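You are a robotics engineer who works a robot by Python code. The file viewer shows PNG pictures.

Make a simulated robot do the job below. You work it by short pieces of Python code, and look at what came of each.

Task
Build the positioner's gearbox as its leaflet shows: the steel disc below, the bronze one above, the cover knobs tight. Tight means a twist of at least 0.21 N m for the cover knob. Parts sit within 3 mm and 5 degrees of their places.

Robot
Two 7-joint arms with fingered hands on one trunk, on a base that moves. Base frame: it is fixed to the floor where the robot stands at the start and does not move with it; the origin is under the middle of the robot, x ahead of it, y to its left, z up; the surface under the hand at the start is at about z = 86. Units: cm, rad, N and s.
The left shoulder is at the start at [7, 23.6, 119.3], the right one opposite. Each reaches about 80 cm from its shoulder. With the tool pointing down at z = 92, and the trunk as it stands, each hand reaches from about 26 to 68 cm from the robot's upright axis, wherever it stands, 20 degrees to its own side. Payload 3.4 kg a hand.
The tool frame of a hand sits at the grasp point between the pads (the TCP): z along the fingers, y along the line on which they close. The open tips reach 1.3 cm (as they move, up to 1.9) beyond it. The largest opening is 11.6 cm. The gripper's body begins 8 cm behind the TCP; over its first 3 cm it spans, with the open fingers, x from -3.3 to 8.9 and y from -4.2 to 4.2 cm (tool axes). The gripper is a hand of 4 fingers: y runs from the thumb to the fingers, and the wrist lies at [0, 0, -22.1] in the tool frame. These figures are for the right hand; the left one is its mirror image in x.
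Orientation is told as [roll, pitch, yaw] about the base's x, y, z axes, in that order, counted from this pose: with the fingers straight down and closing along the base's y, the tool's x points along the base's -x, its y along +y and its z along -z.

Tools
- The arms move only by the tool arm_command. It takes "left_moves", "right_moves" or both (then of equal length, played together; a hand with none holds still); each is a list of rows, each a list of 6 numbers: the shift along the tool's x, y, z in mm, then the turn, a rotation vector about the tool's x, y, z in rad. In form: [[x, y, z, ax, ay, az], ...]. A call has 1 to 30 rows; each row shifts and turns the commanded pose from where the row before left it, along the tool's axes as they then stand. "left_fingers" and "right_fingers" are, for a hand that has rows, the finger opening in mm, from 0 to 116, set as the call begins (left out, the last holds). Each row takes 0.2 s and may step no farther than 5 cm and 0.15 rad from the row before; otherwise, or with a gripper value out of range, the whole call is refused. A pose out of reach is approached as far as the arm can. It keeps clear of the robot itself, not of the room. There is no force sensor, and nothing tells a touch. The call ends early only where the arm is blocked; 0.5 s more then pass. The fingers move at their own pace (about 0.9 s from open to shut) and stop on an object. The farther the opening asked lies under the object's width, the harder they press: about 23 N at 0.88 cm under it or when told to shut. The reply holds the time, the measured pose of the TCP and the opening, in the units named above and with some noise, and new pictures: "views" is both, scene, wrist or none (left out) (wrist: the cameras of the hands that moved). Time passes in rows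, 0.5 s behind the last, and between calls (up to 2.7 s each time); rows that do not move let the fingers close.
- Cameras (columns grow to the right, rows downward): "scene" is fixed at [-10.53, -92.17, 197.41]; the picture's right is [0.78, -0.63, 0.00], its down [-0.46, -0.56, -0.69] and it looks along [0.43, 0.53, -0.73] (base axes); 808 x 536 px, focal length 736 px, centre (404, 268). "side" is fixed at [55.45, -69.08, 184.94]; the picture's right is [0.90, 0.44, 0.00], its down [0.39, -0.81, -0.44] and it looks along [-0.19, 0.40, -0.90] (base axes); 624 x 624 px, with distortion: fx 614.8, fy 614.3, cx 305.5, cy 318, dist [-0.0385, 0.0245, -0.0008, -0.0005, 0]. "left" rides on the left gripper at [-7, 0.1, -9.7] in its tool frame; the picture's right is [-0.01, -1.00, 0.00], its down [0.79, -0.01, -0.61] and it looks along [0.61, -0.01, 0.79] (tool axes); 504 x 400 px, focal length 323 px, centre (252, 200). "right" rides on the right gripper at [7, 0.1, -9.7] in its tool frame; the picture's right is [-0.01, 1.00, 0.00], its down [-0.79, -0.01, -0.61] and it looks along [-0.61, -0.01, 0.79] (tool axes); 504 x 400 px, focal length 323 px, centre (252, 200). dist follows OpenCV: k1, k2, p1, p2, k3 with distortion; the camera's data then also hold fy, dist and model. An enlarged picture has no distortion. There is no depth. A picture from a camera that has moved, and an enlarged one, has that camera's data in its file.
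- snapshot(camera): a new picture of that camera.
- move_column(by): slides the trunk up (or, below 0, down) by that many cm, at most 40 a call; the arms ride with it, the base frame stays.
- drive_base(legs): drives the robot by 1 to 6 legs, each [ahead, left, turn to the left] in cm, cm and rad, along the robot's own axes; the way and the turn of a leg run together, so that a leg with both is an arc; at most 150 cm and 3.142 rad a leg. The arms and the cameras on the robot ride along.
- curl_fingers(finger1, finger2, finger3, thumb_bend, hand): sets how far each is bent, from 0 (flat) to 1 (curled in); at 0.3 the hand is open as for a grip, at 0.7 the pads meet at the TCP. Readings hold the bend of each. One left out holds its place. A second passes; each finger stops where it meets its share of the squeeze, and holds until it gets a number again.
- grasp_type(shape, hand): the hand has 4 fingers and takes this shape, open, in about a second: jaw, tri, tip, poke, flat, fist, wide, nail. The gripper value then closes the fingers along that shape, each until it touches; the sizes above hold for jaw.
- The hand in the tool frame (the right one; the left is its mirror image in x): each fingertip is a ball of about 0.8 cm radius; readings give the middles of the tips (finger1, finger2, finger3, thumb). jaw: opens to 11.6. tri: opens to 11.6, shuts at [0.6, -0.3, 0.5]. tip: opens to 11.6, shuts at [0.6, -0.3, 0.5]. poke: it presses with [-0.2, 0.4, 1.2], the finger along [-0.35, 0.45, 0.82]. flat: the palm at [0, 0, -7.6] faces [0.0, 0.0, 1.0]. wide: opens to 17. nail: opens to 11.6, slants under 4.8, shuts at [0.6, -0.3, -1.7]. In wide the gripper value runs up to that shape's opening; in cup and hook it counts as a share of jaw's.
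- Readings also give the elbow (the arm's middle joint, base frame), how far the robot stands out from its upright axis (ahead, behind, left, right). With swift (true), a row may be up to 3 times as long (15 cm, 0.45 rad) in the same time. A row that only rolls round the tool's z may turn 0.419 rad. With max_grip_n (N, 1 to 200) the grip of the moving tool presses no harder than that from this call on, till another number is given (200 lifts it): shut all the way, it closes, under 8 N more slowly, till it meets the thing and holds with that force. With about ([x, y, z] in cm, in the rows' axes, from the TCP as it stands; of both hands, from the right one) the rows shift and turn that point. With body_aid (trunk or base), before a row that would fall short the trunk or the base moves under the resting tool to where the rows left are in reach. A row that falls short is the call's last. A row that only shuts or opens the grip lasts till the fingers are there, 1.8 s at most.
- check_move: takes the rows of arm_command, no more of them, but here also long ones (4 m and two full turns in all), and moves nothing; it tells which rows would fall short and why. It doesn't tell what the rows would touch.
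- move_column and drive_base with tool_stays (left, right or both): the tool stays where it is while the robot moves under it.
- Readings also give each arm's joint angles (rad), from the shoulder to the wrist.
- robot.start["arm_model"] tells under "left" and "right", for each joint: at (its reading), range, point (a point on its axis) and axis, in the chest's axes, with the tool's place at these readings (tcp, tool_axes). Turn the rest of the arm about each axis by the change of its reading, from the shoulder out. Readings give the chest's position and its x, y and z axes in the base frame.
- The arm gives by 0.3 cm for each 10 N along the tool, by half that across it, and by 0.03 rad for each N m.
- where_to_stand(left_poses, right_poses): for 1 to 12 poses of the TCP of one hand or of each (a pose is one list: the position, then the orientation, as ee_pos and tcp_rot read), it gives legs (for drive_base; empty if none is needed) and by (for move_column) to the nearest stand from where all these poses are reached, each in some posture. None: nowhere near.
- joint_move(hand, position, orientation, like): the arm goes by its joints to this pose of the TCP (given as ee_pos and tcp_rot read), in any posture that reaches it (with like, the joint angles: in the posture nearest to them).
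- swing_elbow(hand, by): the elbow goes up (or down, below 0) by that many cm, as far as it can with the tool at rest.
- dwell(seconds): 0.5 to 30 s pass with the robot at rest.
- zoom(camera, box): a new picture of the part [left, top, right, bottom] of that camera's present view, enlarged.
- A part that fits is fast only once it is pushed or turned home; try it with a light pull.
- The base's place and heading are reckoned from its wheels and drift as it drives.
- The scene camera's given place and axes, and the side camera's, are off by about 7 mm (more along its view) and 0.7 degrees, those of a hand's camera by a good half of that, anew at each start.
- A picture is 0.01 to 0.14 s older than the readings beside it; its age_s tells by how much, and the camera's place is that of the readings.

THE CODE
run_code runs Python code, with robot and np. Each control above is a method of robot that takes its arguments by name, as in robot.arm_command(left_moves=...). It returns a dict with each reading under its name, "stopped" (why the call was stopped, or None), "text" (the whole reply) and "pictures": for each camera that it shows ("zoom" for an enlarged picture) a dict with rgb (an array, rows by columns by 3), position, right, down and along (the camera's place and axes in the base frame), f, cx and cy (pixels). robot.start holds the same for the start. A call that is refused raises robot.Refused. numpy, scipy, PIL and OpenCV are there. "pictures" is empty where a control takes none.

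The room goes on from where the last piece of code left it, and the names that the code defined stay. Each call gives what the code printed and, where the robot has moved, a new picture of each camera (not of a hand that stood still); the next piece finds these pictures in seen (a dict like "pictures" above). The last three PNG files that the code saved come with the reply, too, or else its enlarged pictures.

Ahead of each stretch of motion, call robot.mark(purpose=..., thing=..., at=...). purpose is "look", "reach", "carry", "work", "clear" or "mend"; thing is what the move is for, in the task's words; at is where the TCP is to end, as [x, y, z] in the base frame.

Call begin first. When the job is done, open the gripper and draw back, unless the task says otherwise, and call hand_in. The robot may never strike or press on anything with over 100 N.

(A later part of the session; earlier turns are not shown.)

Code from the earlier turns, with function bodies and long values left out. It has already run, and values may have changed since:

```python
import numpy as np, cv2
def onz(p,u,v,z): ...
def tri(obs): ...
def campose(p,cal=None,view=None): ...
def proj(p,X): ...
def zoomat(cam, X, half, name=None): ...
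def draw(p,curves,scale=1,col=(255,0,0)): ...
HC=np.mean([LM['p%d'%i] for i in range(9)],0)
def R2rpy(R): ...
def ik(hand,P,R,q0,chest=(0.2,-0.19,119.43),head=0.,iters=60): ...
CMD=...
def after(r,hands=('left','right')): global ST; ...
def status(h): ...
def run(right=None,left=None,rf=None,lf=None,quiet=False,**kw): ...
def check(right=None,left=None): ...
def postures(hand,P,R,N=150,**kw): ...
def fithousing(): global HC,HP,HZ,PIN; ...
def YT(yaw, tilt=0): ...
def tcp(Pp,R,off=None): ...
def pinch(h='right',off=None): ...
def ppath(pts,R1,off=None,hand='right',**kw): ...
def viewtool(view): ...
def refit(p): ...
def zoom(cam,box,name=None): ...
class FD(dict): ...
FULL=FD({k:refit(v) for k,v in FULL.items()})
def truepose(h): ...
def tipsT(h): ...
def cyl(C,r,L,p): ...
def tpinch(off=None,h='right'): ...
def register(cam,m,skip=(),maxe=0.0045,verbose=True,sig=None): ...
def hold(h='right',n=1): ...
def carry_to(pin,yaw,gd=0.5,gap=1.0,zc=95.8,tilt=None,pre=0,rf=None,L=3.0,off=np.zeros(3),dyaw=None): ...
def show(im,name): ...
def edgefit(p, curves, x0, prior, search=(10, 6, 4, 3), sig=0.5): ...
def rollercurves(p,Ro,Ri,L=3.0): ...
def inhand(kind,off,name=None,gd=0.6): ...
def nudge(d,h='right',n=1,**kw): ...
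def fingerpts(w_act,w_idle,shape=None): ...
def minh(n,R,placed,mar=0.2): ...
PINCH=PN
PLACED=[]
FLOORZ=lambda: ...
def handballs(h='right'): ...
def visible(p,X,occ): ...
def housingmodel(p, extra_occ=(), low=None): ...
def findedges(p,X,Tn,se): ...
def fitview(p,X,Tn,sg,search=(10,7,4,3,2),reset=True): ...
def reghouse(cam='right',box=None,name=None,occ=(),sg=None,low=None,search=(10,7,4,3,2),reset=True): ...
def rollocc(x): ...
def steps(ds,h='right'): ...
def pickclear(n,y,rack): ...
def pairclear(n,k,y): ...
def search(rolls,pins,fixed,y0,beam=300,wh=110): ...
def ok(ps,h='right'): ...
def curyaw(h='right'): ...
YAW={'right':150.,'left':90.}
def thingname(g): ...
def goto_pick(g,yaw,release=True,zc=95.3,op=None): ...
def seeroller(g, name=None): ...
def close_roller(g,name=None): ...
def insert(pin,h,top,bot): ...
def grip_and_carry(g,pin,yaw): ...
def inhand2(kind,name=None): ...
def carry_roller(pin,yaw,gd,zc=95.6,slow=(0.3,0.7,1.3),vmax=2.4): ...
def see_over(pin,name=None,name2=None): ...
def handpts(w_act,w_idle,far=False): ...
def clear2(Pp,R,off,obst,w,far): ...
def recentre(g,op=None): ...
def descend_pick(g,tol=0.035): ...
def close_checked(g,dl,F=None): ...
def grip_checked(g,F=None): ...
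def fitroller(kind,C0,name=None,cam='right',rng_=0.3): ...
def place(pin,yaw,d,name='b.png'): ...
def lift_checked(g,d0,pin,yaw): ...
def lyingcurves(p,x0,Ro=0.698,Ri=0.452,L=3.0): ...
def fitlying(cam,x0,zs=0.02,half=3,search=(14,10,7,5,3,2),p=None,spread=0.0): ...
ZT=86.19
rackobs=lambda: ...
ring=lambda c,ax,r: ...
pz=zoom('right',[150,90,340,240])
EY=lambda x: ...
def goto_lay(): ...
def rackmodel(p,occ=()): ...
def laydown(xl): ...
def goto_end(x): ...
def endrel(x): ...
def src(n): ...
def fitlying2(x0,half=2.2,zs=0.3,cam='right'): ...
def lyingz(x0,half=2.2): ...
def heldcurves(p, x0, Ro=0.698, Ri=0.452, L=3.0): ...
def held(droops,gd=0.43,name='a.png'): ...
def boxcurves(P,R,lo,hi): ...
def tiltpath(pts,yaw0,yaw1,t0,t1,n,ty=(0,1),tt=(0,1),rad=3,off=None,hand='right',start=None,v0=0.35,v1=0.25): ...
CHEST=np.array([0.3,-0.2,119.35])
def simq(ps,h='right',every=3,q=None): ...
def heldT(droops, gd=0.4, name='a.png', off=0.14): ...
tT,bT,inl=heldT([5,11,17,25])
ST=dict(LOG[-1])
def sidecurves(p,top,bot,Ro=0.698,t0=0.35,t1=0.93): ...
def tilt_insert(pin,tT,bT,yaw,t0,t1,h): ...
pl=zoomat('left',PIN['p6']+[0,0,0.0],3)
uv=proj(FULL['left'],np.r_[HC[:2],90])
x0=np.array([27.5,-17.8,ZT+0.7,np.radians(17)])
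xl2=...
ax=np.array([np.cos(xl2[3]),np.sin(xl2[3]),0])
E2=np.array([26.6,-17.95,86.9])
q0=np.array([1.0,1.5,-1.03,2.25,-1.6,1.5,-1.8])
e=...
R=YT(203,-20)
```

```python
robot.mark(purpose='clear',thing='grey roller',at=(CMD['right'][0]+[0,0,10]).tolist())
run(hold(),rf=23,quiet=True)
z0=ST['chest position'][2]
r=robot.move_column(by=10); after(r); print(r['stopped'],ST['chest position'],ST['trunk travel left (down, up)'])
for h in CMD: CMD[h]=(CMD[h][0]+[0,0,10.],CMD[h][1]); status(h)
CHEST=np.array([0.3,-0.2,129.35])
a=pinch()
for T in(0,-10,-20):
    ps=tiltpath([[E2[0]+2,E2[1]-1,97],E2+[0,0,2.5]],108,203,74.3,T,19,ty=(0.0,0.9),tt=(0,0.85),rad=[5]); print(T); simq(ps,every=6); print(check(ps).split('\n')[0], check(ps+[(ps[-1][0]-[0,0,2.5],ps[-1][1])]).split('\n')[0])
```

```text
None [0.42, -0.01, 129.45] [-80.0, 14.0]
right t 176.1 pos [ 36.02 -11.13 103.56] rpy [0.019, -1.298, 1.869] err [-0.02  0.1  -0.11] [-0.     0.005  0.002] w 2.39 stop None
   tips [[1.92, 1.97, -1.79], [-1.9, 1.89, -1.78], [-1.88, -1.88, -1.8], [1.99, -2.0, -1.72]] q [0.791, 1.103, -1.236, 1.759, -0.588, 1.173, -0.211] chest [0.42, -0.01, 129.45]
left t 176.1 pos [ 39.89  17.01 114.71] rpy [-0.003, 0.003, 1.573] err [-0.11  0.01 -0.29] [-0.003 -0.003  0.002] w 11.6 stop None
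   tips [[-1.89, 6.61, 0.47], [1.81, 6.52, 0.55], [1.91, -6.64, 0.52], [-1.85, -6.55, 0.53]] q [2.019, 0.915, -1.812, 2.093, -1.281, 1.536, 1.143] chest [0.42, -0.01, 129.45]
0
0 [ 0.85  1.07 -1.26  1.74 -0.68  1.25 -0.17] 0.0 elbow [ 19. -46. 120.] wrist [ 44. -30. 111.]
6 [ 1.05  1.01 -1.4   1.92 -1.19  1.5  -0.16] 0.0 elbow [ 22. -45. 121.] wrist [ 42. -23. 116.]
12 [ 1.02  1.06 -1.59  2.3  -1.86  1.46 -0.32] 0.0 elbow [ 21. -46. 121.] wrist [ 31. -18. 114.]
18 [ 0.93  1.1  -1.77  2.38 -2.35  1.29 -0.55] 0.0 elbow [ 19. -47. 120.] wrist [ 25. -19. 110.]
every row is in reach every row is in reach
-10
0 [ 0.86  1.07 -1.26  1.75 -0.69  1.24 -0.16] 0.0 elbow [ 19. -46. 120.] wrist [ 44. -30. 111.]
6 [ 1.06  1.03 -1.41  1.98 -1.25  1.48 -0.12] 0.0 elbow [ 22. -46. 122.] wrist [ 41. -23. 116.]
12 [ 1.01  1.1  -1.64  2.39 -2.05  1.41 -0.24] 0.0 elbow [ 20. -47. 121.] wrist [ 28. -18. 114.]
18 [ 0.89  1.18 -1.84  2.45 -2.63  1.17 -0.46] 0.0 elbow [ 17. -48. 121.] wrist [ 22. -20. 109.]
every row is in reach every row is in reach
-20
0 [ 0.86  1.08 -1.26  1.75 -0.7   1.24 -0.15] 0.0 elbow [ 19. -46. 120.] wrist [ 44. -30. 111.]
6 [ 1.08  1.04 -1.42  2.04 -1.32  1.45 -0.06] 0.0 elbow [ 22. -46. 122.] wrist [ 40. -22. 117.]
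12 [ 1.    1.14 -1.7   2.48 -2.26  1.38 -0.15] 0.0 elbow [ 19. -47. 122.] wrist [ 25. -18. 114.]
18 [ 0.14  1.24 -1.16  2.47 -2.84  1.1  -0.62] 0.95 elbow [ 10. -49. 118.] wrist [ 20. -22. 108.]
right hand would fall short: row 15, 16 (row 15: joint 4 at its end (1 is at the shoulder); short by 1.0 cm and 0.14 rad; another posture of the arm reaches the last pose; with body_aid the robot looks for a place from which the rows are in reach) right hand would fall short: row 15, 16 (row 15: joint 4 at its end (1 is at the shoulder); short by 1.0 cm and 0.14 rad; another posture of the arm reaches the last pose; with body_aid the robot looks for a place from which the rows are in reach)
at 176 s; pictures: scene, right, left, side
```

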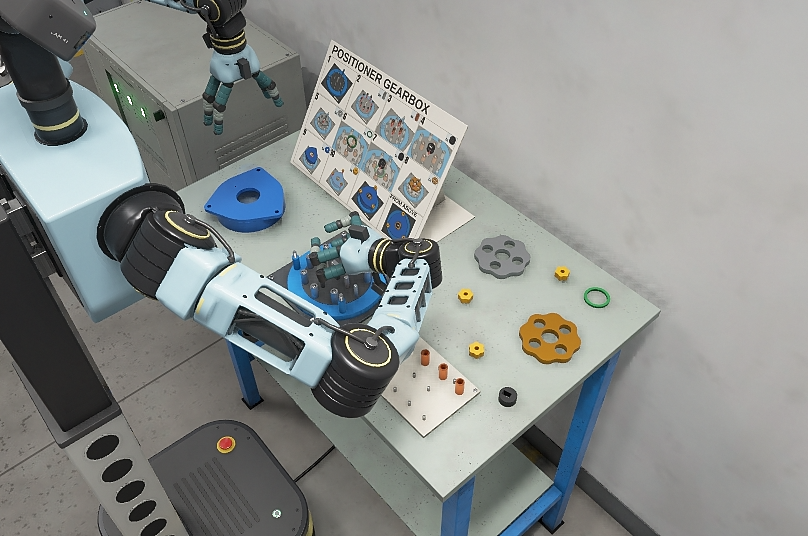

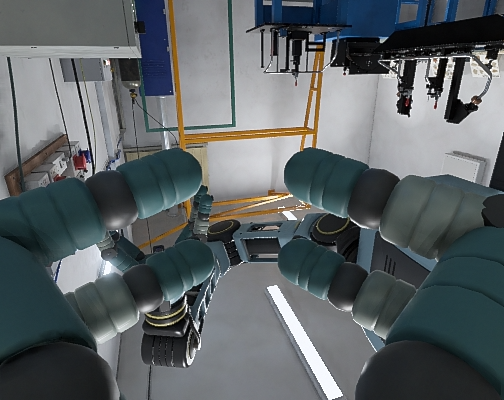

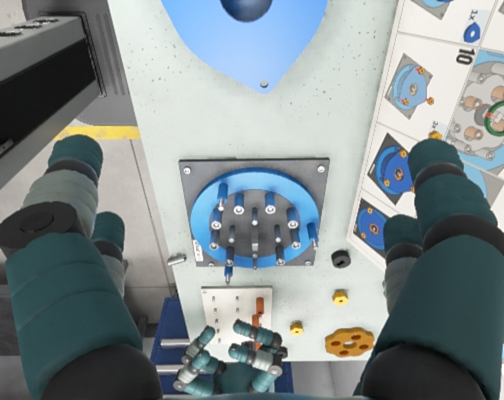

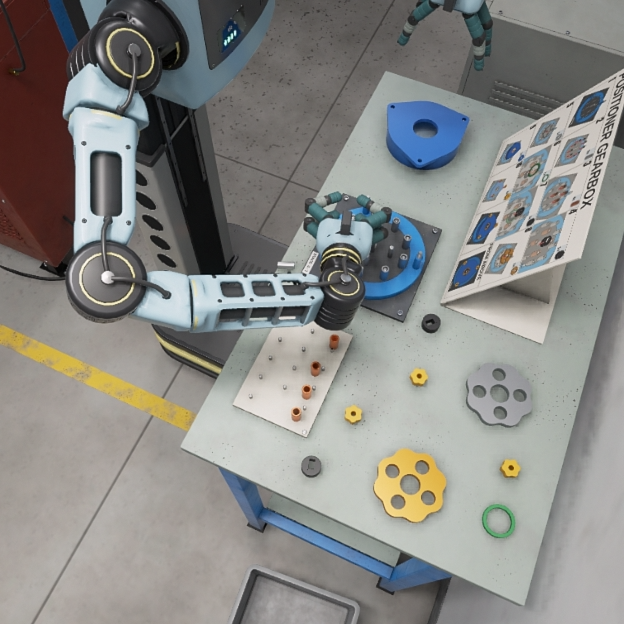

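```python
ps=tiltpath([[E2[0]+2,E2[1]-1,97],E2+[0,0,2.3]],108,203,74.3,-10,19,ty=(0.0,0.9),tt=(0,0.85),rad=[5]); ok(ps)
robot.mark(purpose='mend',thing='fallen grey roller',at=tcp(E2,YT(203,-10)).tolist())
run(ps); YAW['right']=203
x2,im=fitlying('right',np.array([27.55,-17.6,86.7,np.radians(23)]),zs=0.3,half=3,spread=0.25); show(im,'a.png')
print(tpinch())
```

```text
right t 180.5 pos [ 25.15 -18.39  87.32] rpy [-0.002, 0.174, -2.738] err [-0.01  0.17  0.17] [0.002 0.001 0.003] w 2.39 stop None
   tips [[1.92, 1.97, -1.79], [-1.9, 1.89, -1.78], [-1.93, -2.03, -1.8], [1.99, -2.0, -1.72]] q [0.892, 1.175, -1.848, 2.447, -2.639, 1.178, -0.45] chest [0.38, -0.0, 129.4]
right [ 27.358 -17.551  86.658   0.406] 23.3 0.35 0.93
[ 26.5937 -17.7788  89.373 ]
at 180 s; pictures: scene, right, side, a.png
```

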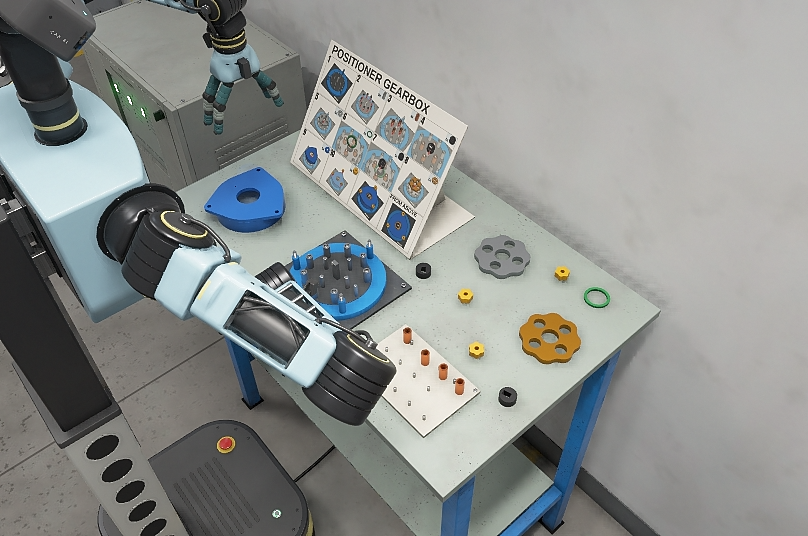

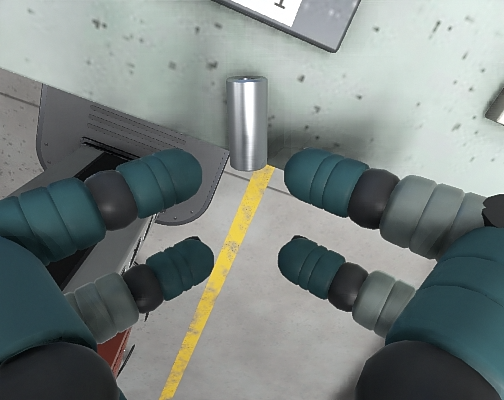

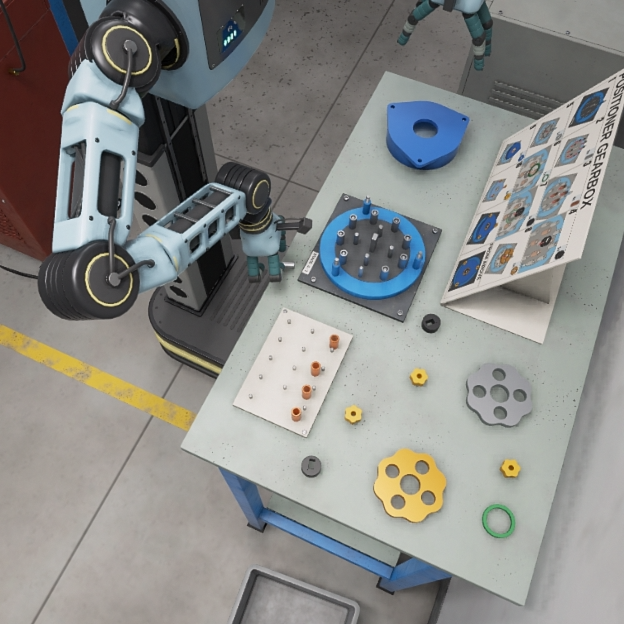

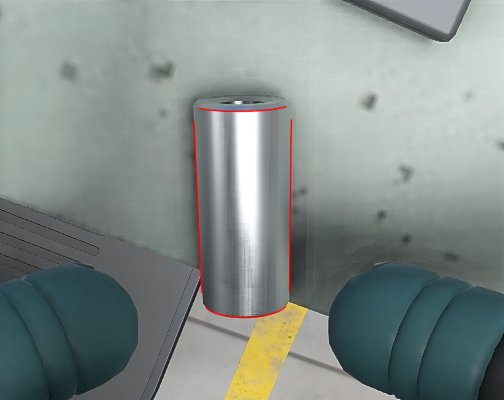

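```python
x2,im=lyingz(x2); 
p=FULL['right']; zt=x2[2]-0.698
for uv in[(0,69),(100,104),(220,148),(280,169),(500,247)]: print(onz(p,uv,zt))
ax=np.array([np.cos(x2[3]),np.sin(x2[3]),0]); sd=np.array([-ax[1],ax[0],0]); e=x2[:3]-ax*1.5; print('end',e)
for gd in(0.4,0.5,0.6): print(gd,e+ax*gd+sd*1.5,e+ax*gd-sd*1.5)
pz=zoom('right',[130,60,370,250]); show(draw(pz,[np.array([onz(p,uv,zt) for uv in[(100,104),(220,148),(280,169),(500,247)]])],1),'a.png')
```

```text
[ 27.349 -17.551  86.556   0.41 ] 0.16 0.88 endrel [-0.116 -0.15  -2.727]
Traceback (most recent call last):
  File "code109", line 3, in <module>
    for uv in[(0,69),(100,104),(220,148),(280,169),(500,247)]: print(onz(p,uv,zt))
                                                                     ~~~^^^^^^^^^
TypeError: onz() missing 1 required positional argument: 'z'
at 180 s; pictures: 704_zoom.png
```

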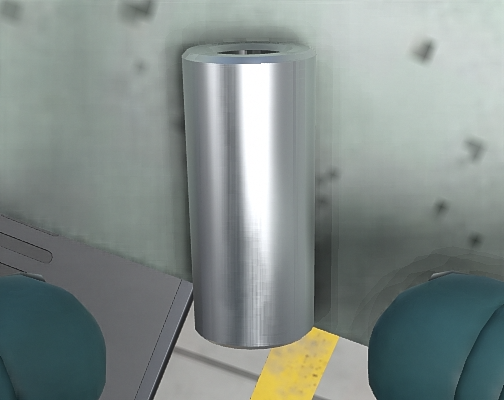

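```python
x2,im=fitlying2(np.array([27.358,-17.551,86.62,0.408]),half=2.2); zt=x2[2]-0.698
ED=np.array([onz(p,*uv,zt) for uv in[(0,69),(100,104),(220,148),(280,169),(500,247)]]); print(ED)
ax=np.array([np.cos(x2[3]),np.sin(x2[3]),0]); sd=np.array([-ax[1],ax[0],0]); e=x2[:3]-ax*1.5; print('end',e)
for gd in(0.4,0.5,0.6): print(gd,e+ax*gd+sd*1.5,e+ax*gd-sd*1.5)
pz=zoom('right',[130,60,370,250]); show(draw(pz,[ED],1),'a.png')
```

```text
right [ 27.352 -17.551  86.633   0.408] 23.4 0.37 0.82
[[ 25.6832  -8.9134  85.935 ]
 [ 25.8244 -12.3449  85.935 ]
 [ 25.9372 -16.9565  85.935 ]
 [ 26.0384 -19.4762  85.935 ]
 [ 26.4287 -30.3155  85.935 ]]
end [ 25.9751 -18.1466  86.633 ]
0.4 [ 25.7472 -16.611   86.633 ] [ 26.9374 -19.3648  86.633 ]
0.5 [ 25.839  -16.5713  86.633 ] [ 27.0292 -19.3251  86.633 ]
0.6 [ 25.9308 -16.5316  86.633 ] [ 27.121  -19.2854  86.633 ]
at 180 s; pictures: a.png
```

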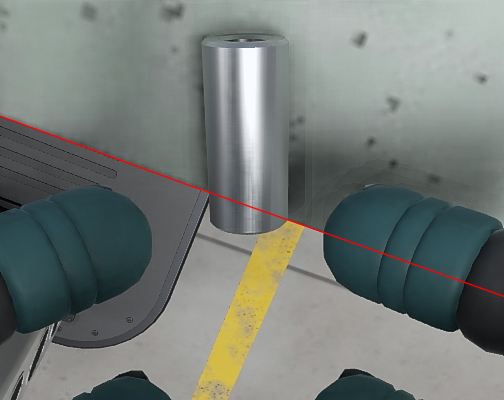

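```python
def rel2(x,gd=0.5,off=0.2):
    ax=np.array([np.cos(x[3]),np.sin(x[3]),0]); ax*=np.sign(ax[0]); return x[:3]-ax*(1.5-gd)+[0,0,off]-tpinch()
d=rel2(x2,off=0.3); print(d)
run(steps([d*[1,1,0.25],d*[1,1,0.55],d*[1,1,0.8],d*[1,1,0.94],d]))
x2,im=fitlying2(x2,half=2.2); print(rel2(x2)); x2b,im=lyingz(x2); print(rel2(x2b)); show(im,'a.png')
```

```text
[-0.1596 -0.1694 -2.4399]
right t 182.0 pos [ 25.05 -18.65  84.89] rpy [0.0, 0.175, -2.74] err [0.05 0.08 0.18] [ 0. -0.  0.] w 2.35 stop None
   tips [[1.88, 1.93, -1.78], [-1.9, 1.89, -1.78], [-1.93, -2.03, -1.8], [1.99, -2.0, -1.72]] q [0.846, 1.147, -1.866, 2.375, -2.697, 1.126, -0.438] chest [0.37, -0.0, 129.41]
right [ 27.424 -17.531  86.597   0.408] 23.4 0.2 0.9
[ 0.0149  0.111  -0.1476]
[ 27.423 -17.53   86.571   0.408] 0.07 1.0 endrel [ 0.059  0.131 -0.283]
[ 0.0134  0.1117 -0.1731]
at 182 s; pictures: scene, right, side, a.png
```

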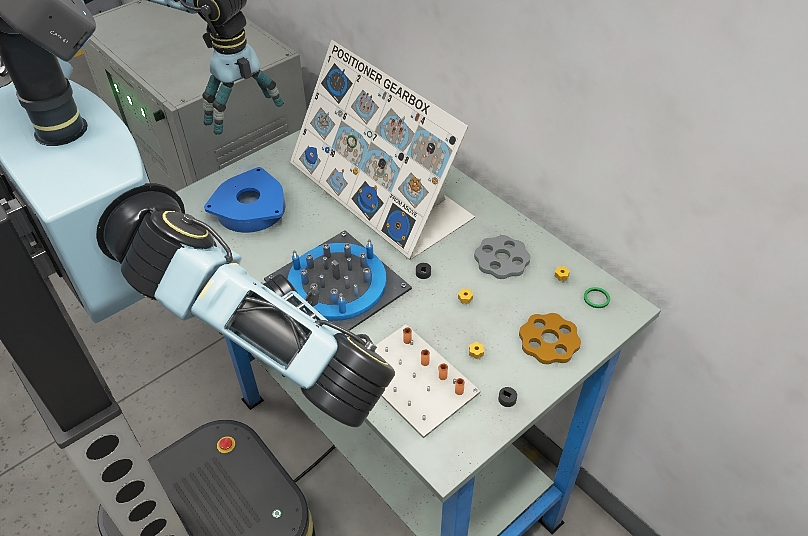

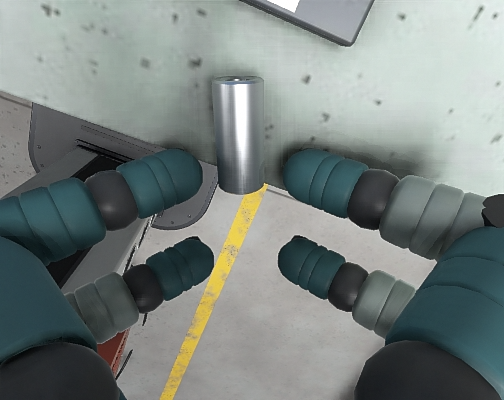

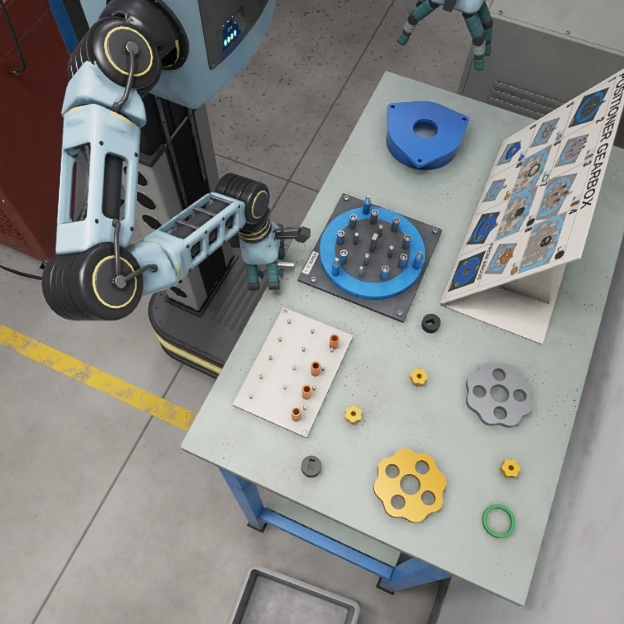

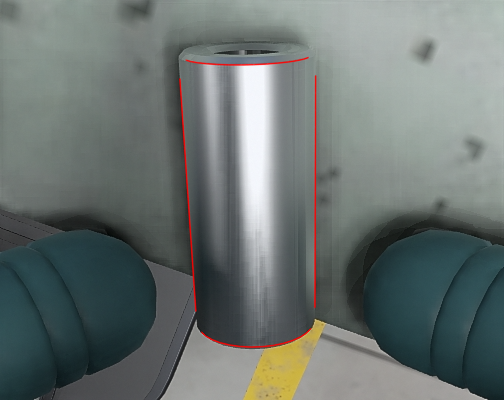

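```python
nudge([0.0,0.08,-0.17])
x2,im=fitlying2(x2,half=2.2); print(rel2(x2)); x2b,im=lyingz(x2); print(rel2(x2b)); show(im,'a.png')
```

```text
right t 182.6 pos [ 25.06 -18.64  84.87] rpy [-0.002, 0.179, -2.741] err [0.06 0.01 0.33] [ 0.004 -0.003 -0.   ] w 2.31 stop None
   tips [[1.88, 1.93, -1.78], [-1.9, 1.89, -1.78], [-1.93, -2.03, -1.8], [1.85, -1.91, -1.81]] q [0.845, 1.145, -1.866, 2.374, -2.7, 1.127, -0.436] chest [0.26, -0.04, 129.4]
right [ 27.424 -17.531  86.594   0.407] 23.3 0.23 0.92
[ 0.0087  0.1071 -0.1351]
[ 27.422 -17.532  86.579   0.406] 0.11 0.97 endrel [ 0.053  0.127 -0.261]
[ 0.007   0.1072 -0.151 ]
at 183 s; pictures: scene, side, a.png
```

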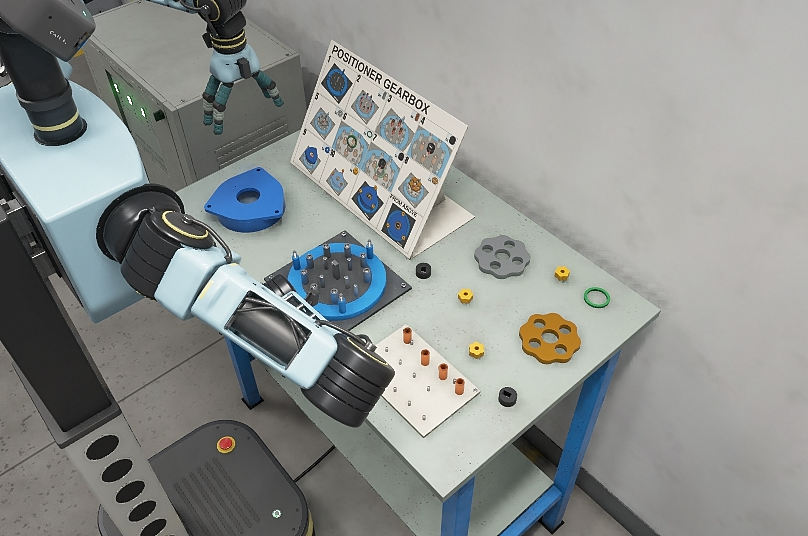

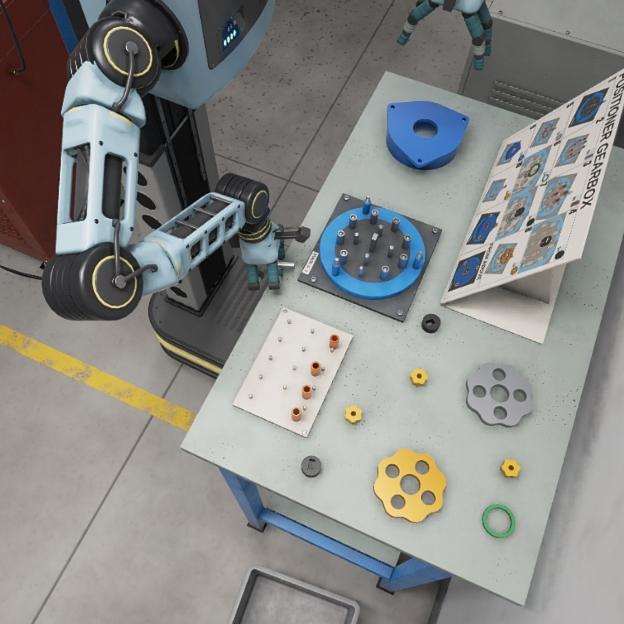

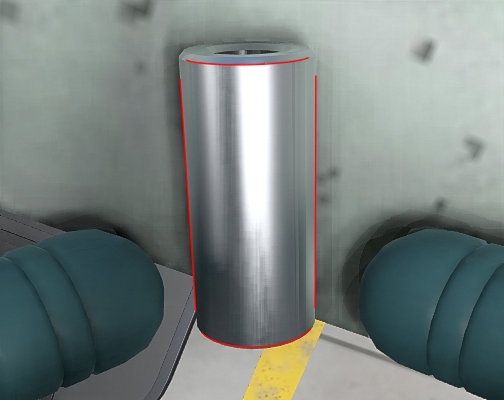

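```python
nudge([0.0,0.02,0.24],rf=0,max_grip_n=2.0,n=1)
run(hold(n=3),quiet=True); status('right')
tT,bT,inl=heldT([10],gd=0.5,off=0.3)
```

```text
right t 183.4 pos [ 24.88 -18.67  84.94] rpy [-0.004, 0.177, -2.741] err [-0.12 -0.04  0.16] [ 0.005 -0.001 -0.   ] w 0.79 stop None
   tips [[1.81, 1.3, -1.73], [-1.89, 1.08, -1.73], [-1.96, -1.12, -1.81], [1.92, -1.25, -1.67]] q [0.845, 1.143, -1.864, 2.377, -2.697, 1.131, -0.435] chest [0.3, -0.02, 129.39]
right t 184.2 pos [ 24.9  -18.64  84.89] rpy [-0.002, 0.175, -2.74] err [-0.1  -0.01  0.11] [0.002 0.    0.001] w 0.7 stop None
   tips [[1.87, 1.38, -1.8], [-1.93, 0.69, -1.77], [-1.88, -0.73, -1.81], [1.9, -1.19, -1.78]] q [0.845, 1.141, -1.864, 2.375, -2.695, 1.131, -0.436] chest [0.19, 0.08, 129.32]
t 184.2 droop 10.8 skew -0.4 gd 0.47 off 0.347 side -0.078 fit 0.18 0.93
at 184 s; pictures: scene, right, side, a.png
```

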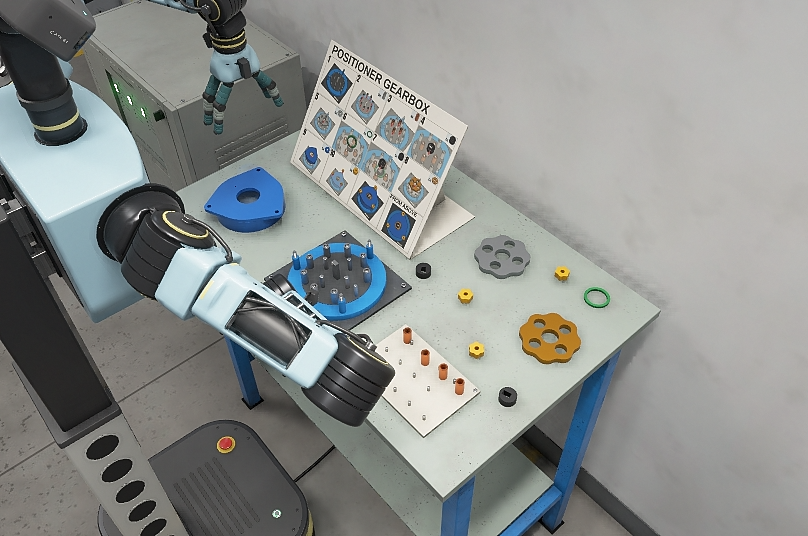

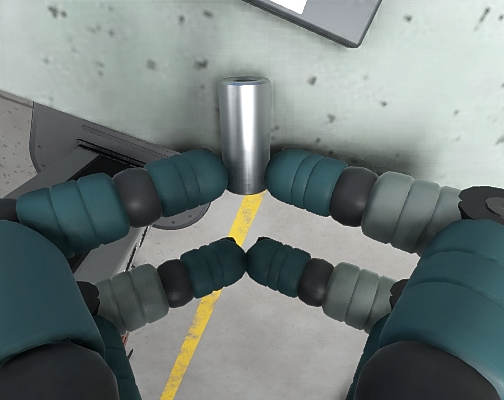

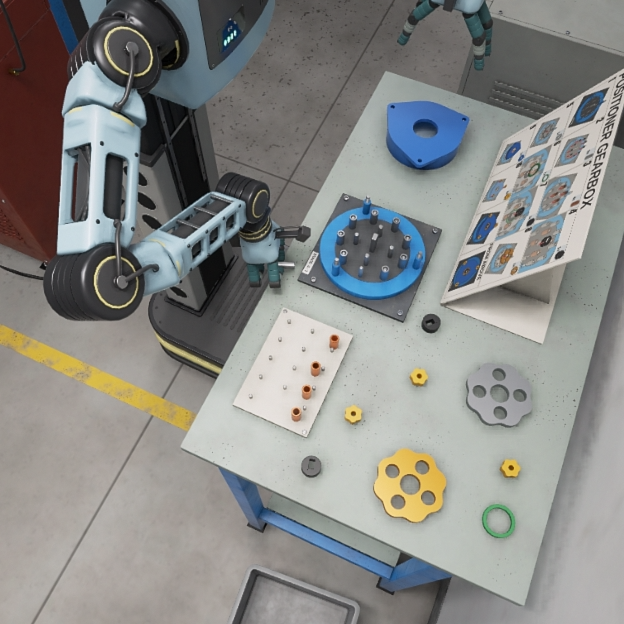

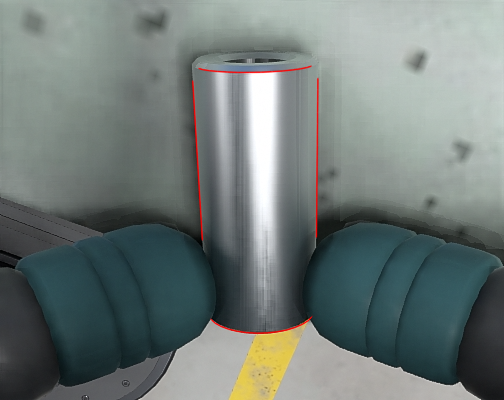

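```python
robot.mark(purpose='carry',thing='grey roller',at=tcp(PIN['p7']+[0,0,1.1],YT(122,65)).tolist())
run(steps([[0,0,0.15],[0.05,0,0.35],[0.2,0,0.55],[0.4,0,0.7],[0.6,0,0.8]]))
tT,bT,inl=heldT([10,16,22,28],gd=0.47,off=0.35)
```

```text
right t 185.6 pos [ 25.43 -18.57  85.56] rpy [-0.002, 0.173, -2.74] err [-0.17  0.06 -0.02] [0.001 0.002 0.001] w 0.64 stop None
   tips [[1.97, 1.37, -1.65], [-1.93, 0.69, -1.77], [-1.88, -0.73, -1.81], [1.98, -1.24, -1.67]] q [0.862, 1.15, -1.85, 2.388, -2.662, 1.141, -0.454] chest [0.21, 0.08, 129.31]
t 185.6 droop 23.1 skew -0.5 gd 0.373 off 0.487 side -0.061 fit 0.24 0.82
at 186 s; pictures: scene, right, side, a.png
```

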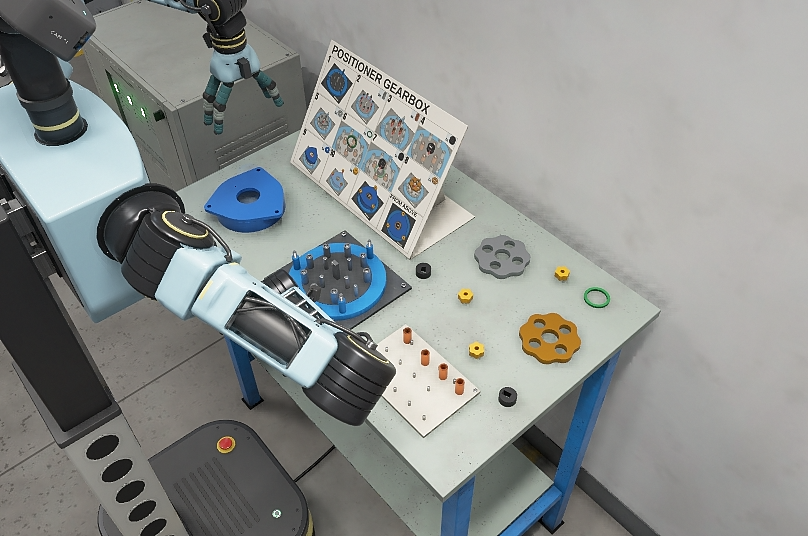

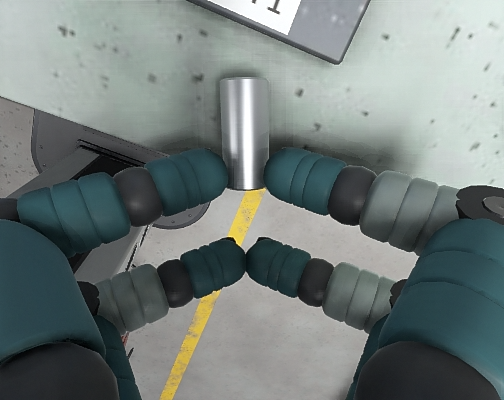

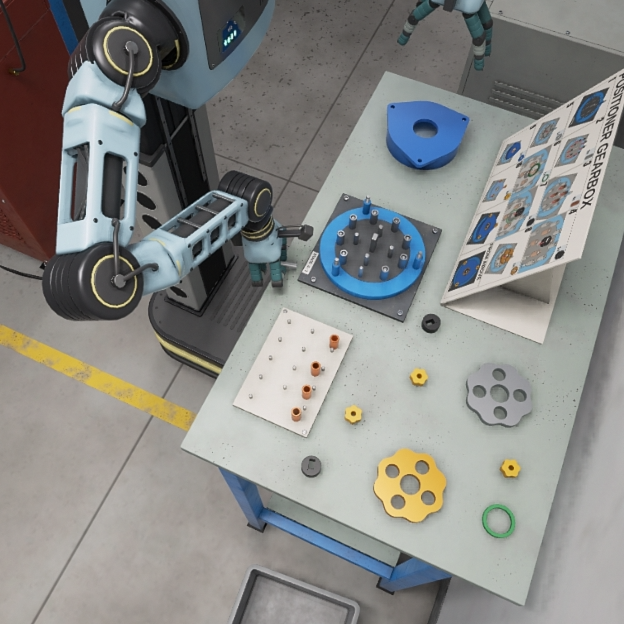

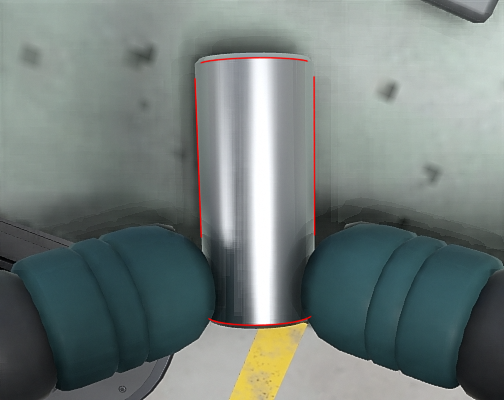

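```python
run(steps([[0,0,0.25],[0.05,0,0.55],[0.1,0,0.9],[0.2,0,1.25],[0.3,0,1.5]]))
tT,bT,inl=heldT([22,28,34,42,50],gd=0.37,off=0.48)
```

```text
right t 187.1 pos [ 25.84 -18.54  87.2 ] rpy [-0.002, 0.175, -2.74] err [-0.06  0.09  0.12] [0.002 0.    0.001] w 0.46 stop None
   tips [[1.91, 1.23, -1.85], [-1.93, 0.69, -1.77], [-1.88, -0.73, -1.81], [1.9, -1.02, -1.77]] q [0.89, 1.173, -1.827, 2.429, -2.616, 1.171, -0.469] chest [0.21, 0.08, 129.31]
t 187.1 droop 39.7 skew -2.2 gd 0.561 off 0.049 side -0.026 fit 0.2 0.25
at 187 s; pictures: scene, right, side, a.png
```

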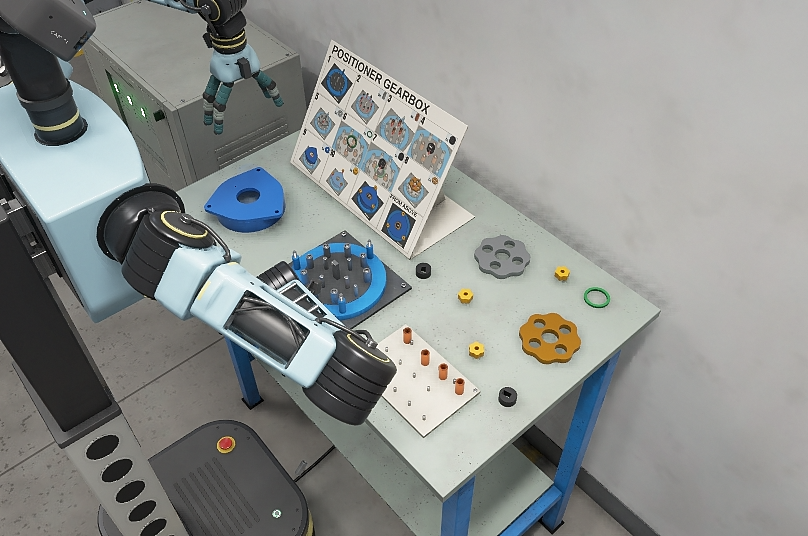

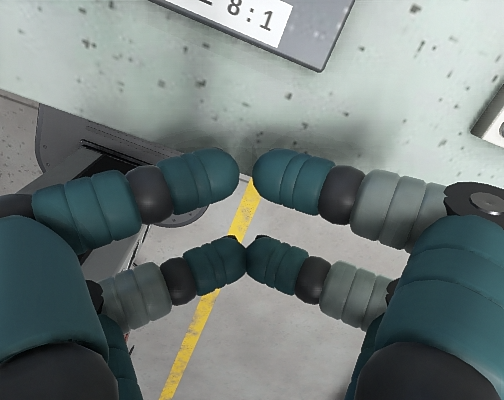

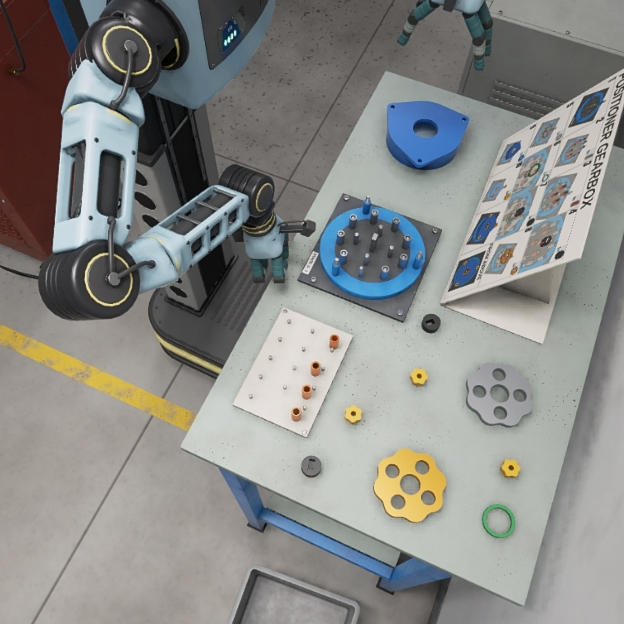

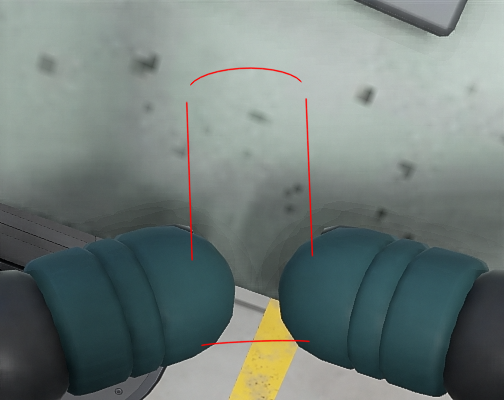

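```python
r=robot.dwell(seconds=1.5); after(r); status('right')
zoom('side',[120,180,320,380],'a.png'); zoom('scene',[90,330,420,536],'b.png'); zoom('right',[0,60,420,400],'c.png')
```

```text
right t 189.1 pos [ 25.84 -18.69  87.11] rpy [-0.002, 0.175, -2.74] err [-0.06 -0.06  0.03] [0.002 0.    0.001] w 0.0 stop None
   tips [[2.0, 0.66, -1.67], [-1.89, 0.6, -1.6], [-1.88, -0.54, -1.64], [1.93, -0.69, -1.79]] q [0.89, 1.175, -1.827, 2.429, -2.616, 1.168, -0.473] chest [0.21, 0.08, 129.31]
at 189 s; pictures: scene, side, a.png, b.png, c.png
```

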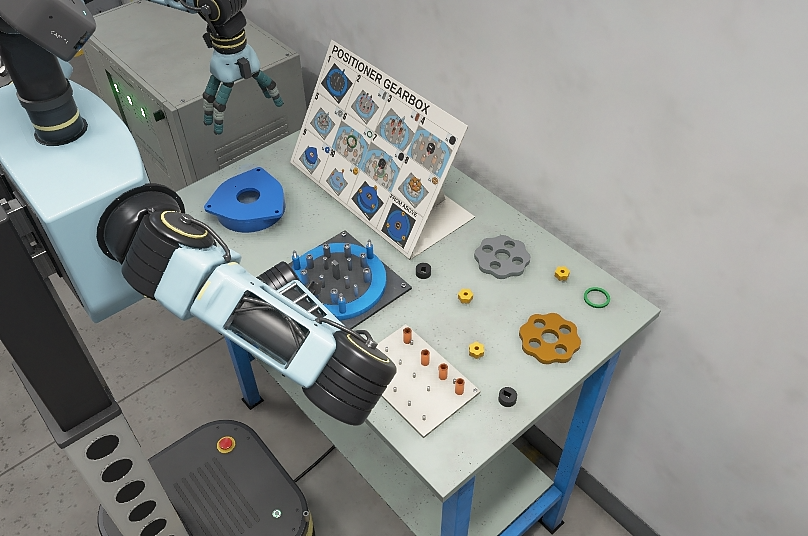

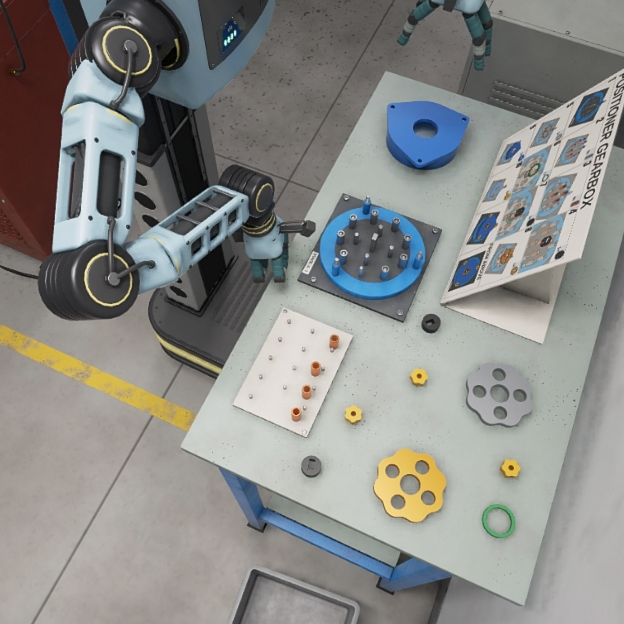

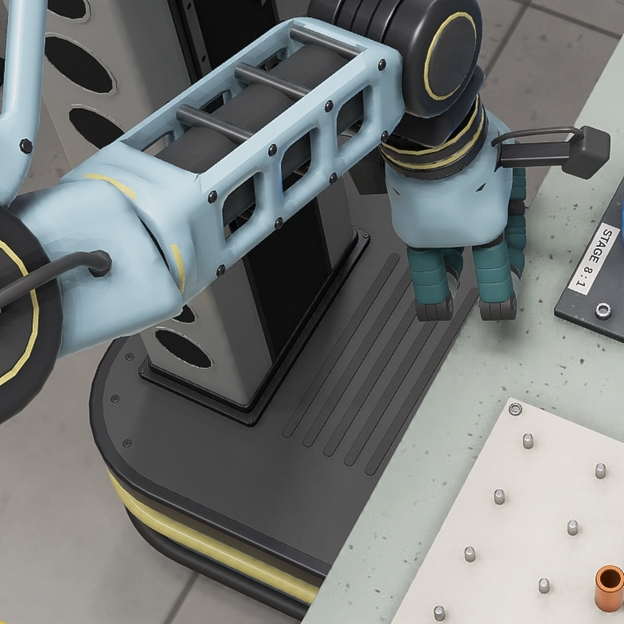

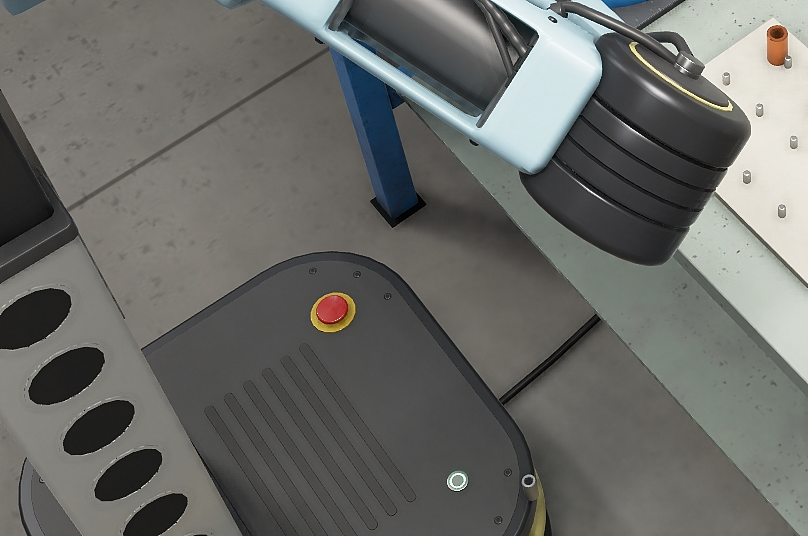

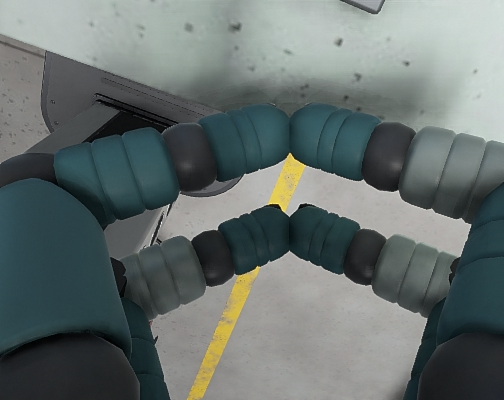

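```python
pz=zoom('scene',[240,446,375,536],'a.png')
o,Rc=campose(pz); print(o)
for z in(0,10,15,20,25,30,35): print(z,onz(FULL['scene'],306,517,z))
print(ST['stands out'],ST['robot x, y, heading'],ST['trunk travel left (down, up)'])
zoom('left',[0,100,252,400],'b.png')
```

```text
[-10.1056 -92.3695 196.6843]
0 [22.8739 -6.6952  0.    ]
10 [ 21.1971 -11.0511  10.    ]
15 [ 20.3587 -13.2291  15.    ]
20 [ 19.5203 -15.407   20.    ]
25 [ 18.6819 -17.585   25.    ]
30 [ 17.8435 -19.763   30.    ]
35 [ 17.0052 -21.9409  35.    ]
[47.5, 26.3, 50.1, 54.1] [0.28, 0.39, 0.002] [-80.0, 14.0]
at 189 s; pictures: a.png, b.png
```

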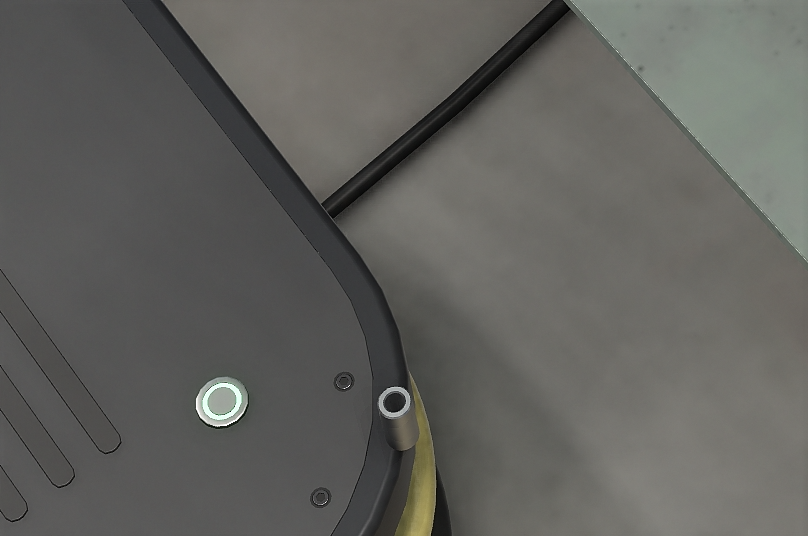

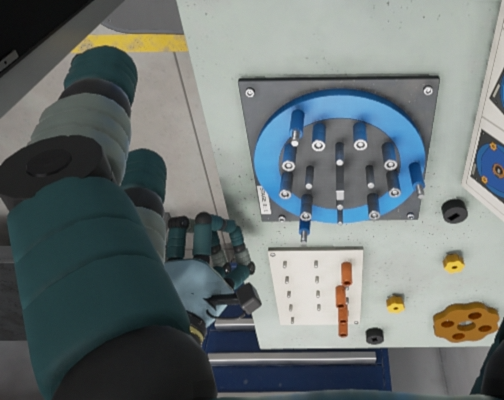

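```python
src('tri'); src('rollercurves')
ps_=zoom('side',[150,250,290,390],'a.png'); pc_=zoom('scene',[130,420,305,536],'b.png')
print(robot.start['text'][:3000])
```

```text
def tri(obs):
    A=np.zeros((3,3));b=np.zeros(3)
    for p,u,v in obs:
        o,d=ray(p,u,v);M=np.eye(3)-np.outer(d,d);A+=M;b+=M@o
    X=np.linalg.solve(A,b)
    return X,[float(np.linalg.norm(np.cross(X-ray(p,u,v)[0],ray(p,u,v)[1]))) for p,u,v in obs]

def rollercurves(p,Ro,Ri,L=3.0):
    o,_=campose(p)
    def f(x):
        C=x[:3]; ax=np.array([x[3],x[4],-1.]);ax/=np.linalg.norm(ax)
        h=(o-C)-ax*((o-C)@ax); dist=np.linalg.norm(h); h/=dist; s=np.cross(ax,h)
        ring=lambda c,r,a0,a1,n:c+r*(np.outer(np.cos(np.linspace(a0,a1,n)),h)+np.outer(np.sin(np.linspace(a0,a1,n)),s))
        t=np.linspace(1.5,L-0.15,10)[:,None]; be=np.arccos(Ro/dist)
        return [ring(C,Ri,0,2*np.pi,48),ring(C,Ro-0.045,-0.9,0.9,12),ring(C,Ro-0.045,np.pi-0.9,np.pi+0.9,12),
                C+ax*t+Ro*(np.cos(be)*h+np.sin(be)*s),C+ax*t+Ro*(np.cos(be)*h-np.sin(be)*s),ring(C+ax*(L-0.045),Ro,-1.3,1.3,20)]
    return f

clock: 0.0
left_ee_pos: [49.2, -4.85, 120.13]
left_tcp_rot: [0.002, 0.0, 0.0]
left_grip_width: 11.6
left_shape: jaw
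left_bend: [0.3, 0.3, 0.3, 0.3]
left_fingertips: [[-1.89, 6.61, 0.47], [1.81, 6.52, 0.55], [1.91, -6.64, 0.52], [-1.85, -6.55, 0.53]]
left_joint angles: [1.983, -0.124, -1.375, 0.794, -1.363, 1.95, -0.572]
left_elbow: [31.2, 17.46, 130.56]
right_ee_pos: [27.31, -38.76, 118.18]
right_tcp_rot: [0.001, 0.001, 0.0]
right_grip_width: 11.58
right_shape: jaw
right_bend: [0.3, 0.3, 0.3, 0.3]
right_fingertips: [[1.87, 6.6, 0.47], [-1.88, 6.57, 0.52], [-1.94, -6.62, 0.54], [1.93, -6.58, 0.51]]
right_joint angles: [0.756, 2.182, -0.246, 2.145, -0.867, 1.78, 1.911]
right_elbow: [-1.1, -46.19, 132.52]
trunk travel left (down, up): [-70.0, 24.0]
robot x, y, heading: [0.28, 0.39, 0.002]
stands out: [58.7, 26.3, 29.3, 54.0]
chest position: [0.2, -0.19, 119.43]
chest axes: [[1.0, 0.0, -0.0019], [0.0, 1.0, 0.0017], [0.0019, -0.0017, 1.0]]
at 189 s; pictures: a.png, b.png
```

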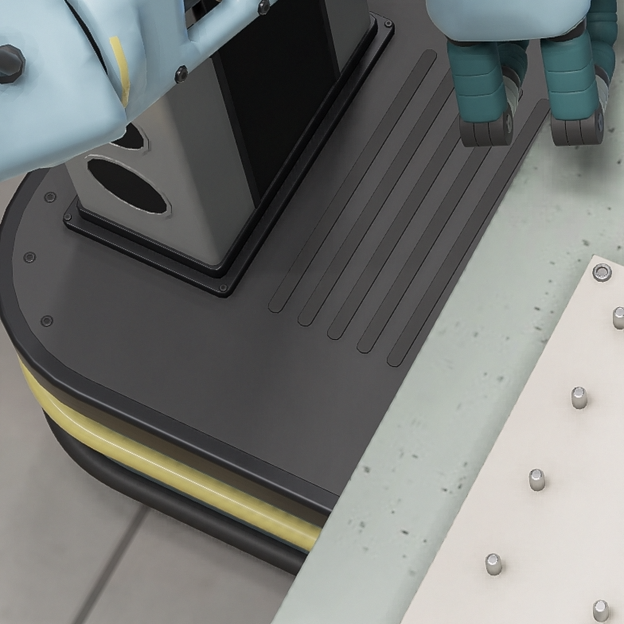

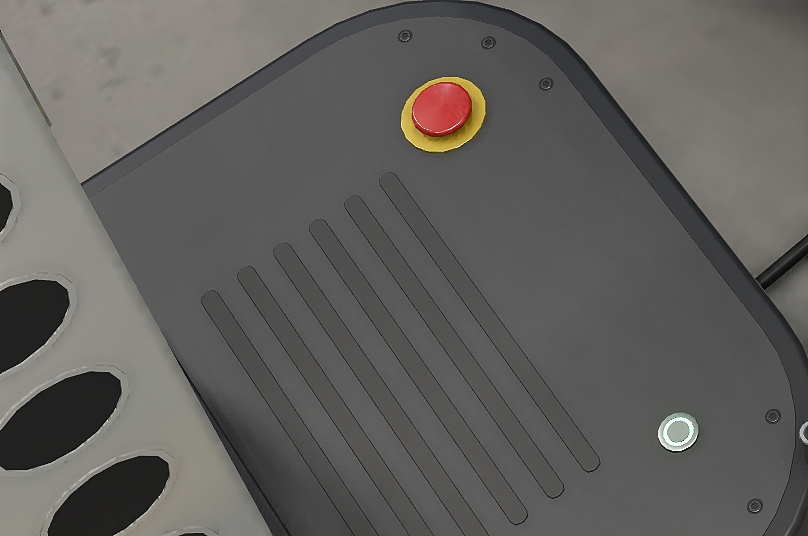

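```python
for a_,b_ in[((431,55),(209,298)),((394,361),(554,489)),((364,347),(518,516)),((545,104),(352,203))]:
    print(tri([(ps_,*a_),(pc_,*b_)]))
pz=zoom('scene',[240,446,375,536]); f=rollercurves(pz,0.698,0.452)
for z in(20,25,30):
    x,e,inl=edgefit(pz,f,np.r_[onz(pz,394,402,z),0,0],np.array([3,3,8,.01,.01]),search=(3,2,2)); print(x.round(2),e,inl)
```

```text
(array([-1.6351, 10.6485, 24.5279]), [0.012803220518719514, 0.012803220518718393])
(array([  7.1426, -10.6647,  24.6787]), [0.04281089056539616, 0.04281089056539185])
(array([  4.941 , -10.6768,  24.6912]), [0.01172105573584635, 0.011721055735839552])
(array([ 7.1325, 10.5965, 24.6121]), [0.010861324633408415, 0.010861324633422193])
[ 19.01 -17.24  25.92  -0.01  -0.02] 0.07969192197261424 0.9732142857142857
[ 19.01 -17.26  25.97  -0.01  -0.02] 0.08263465936883369 0.9732142857142857
[ 18.99 -17.29  26.04  -0.01  -0.02] 0.08244052327724868 0.9732142857142857
at 189 s; pictures: 739_zoom.png
```

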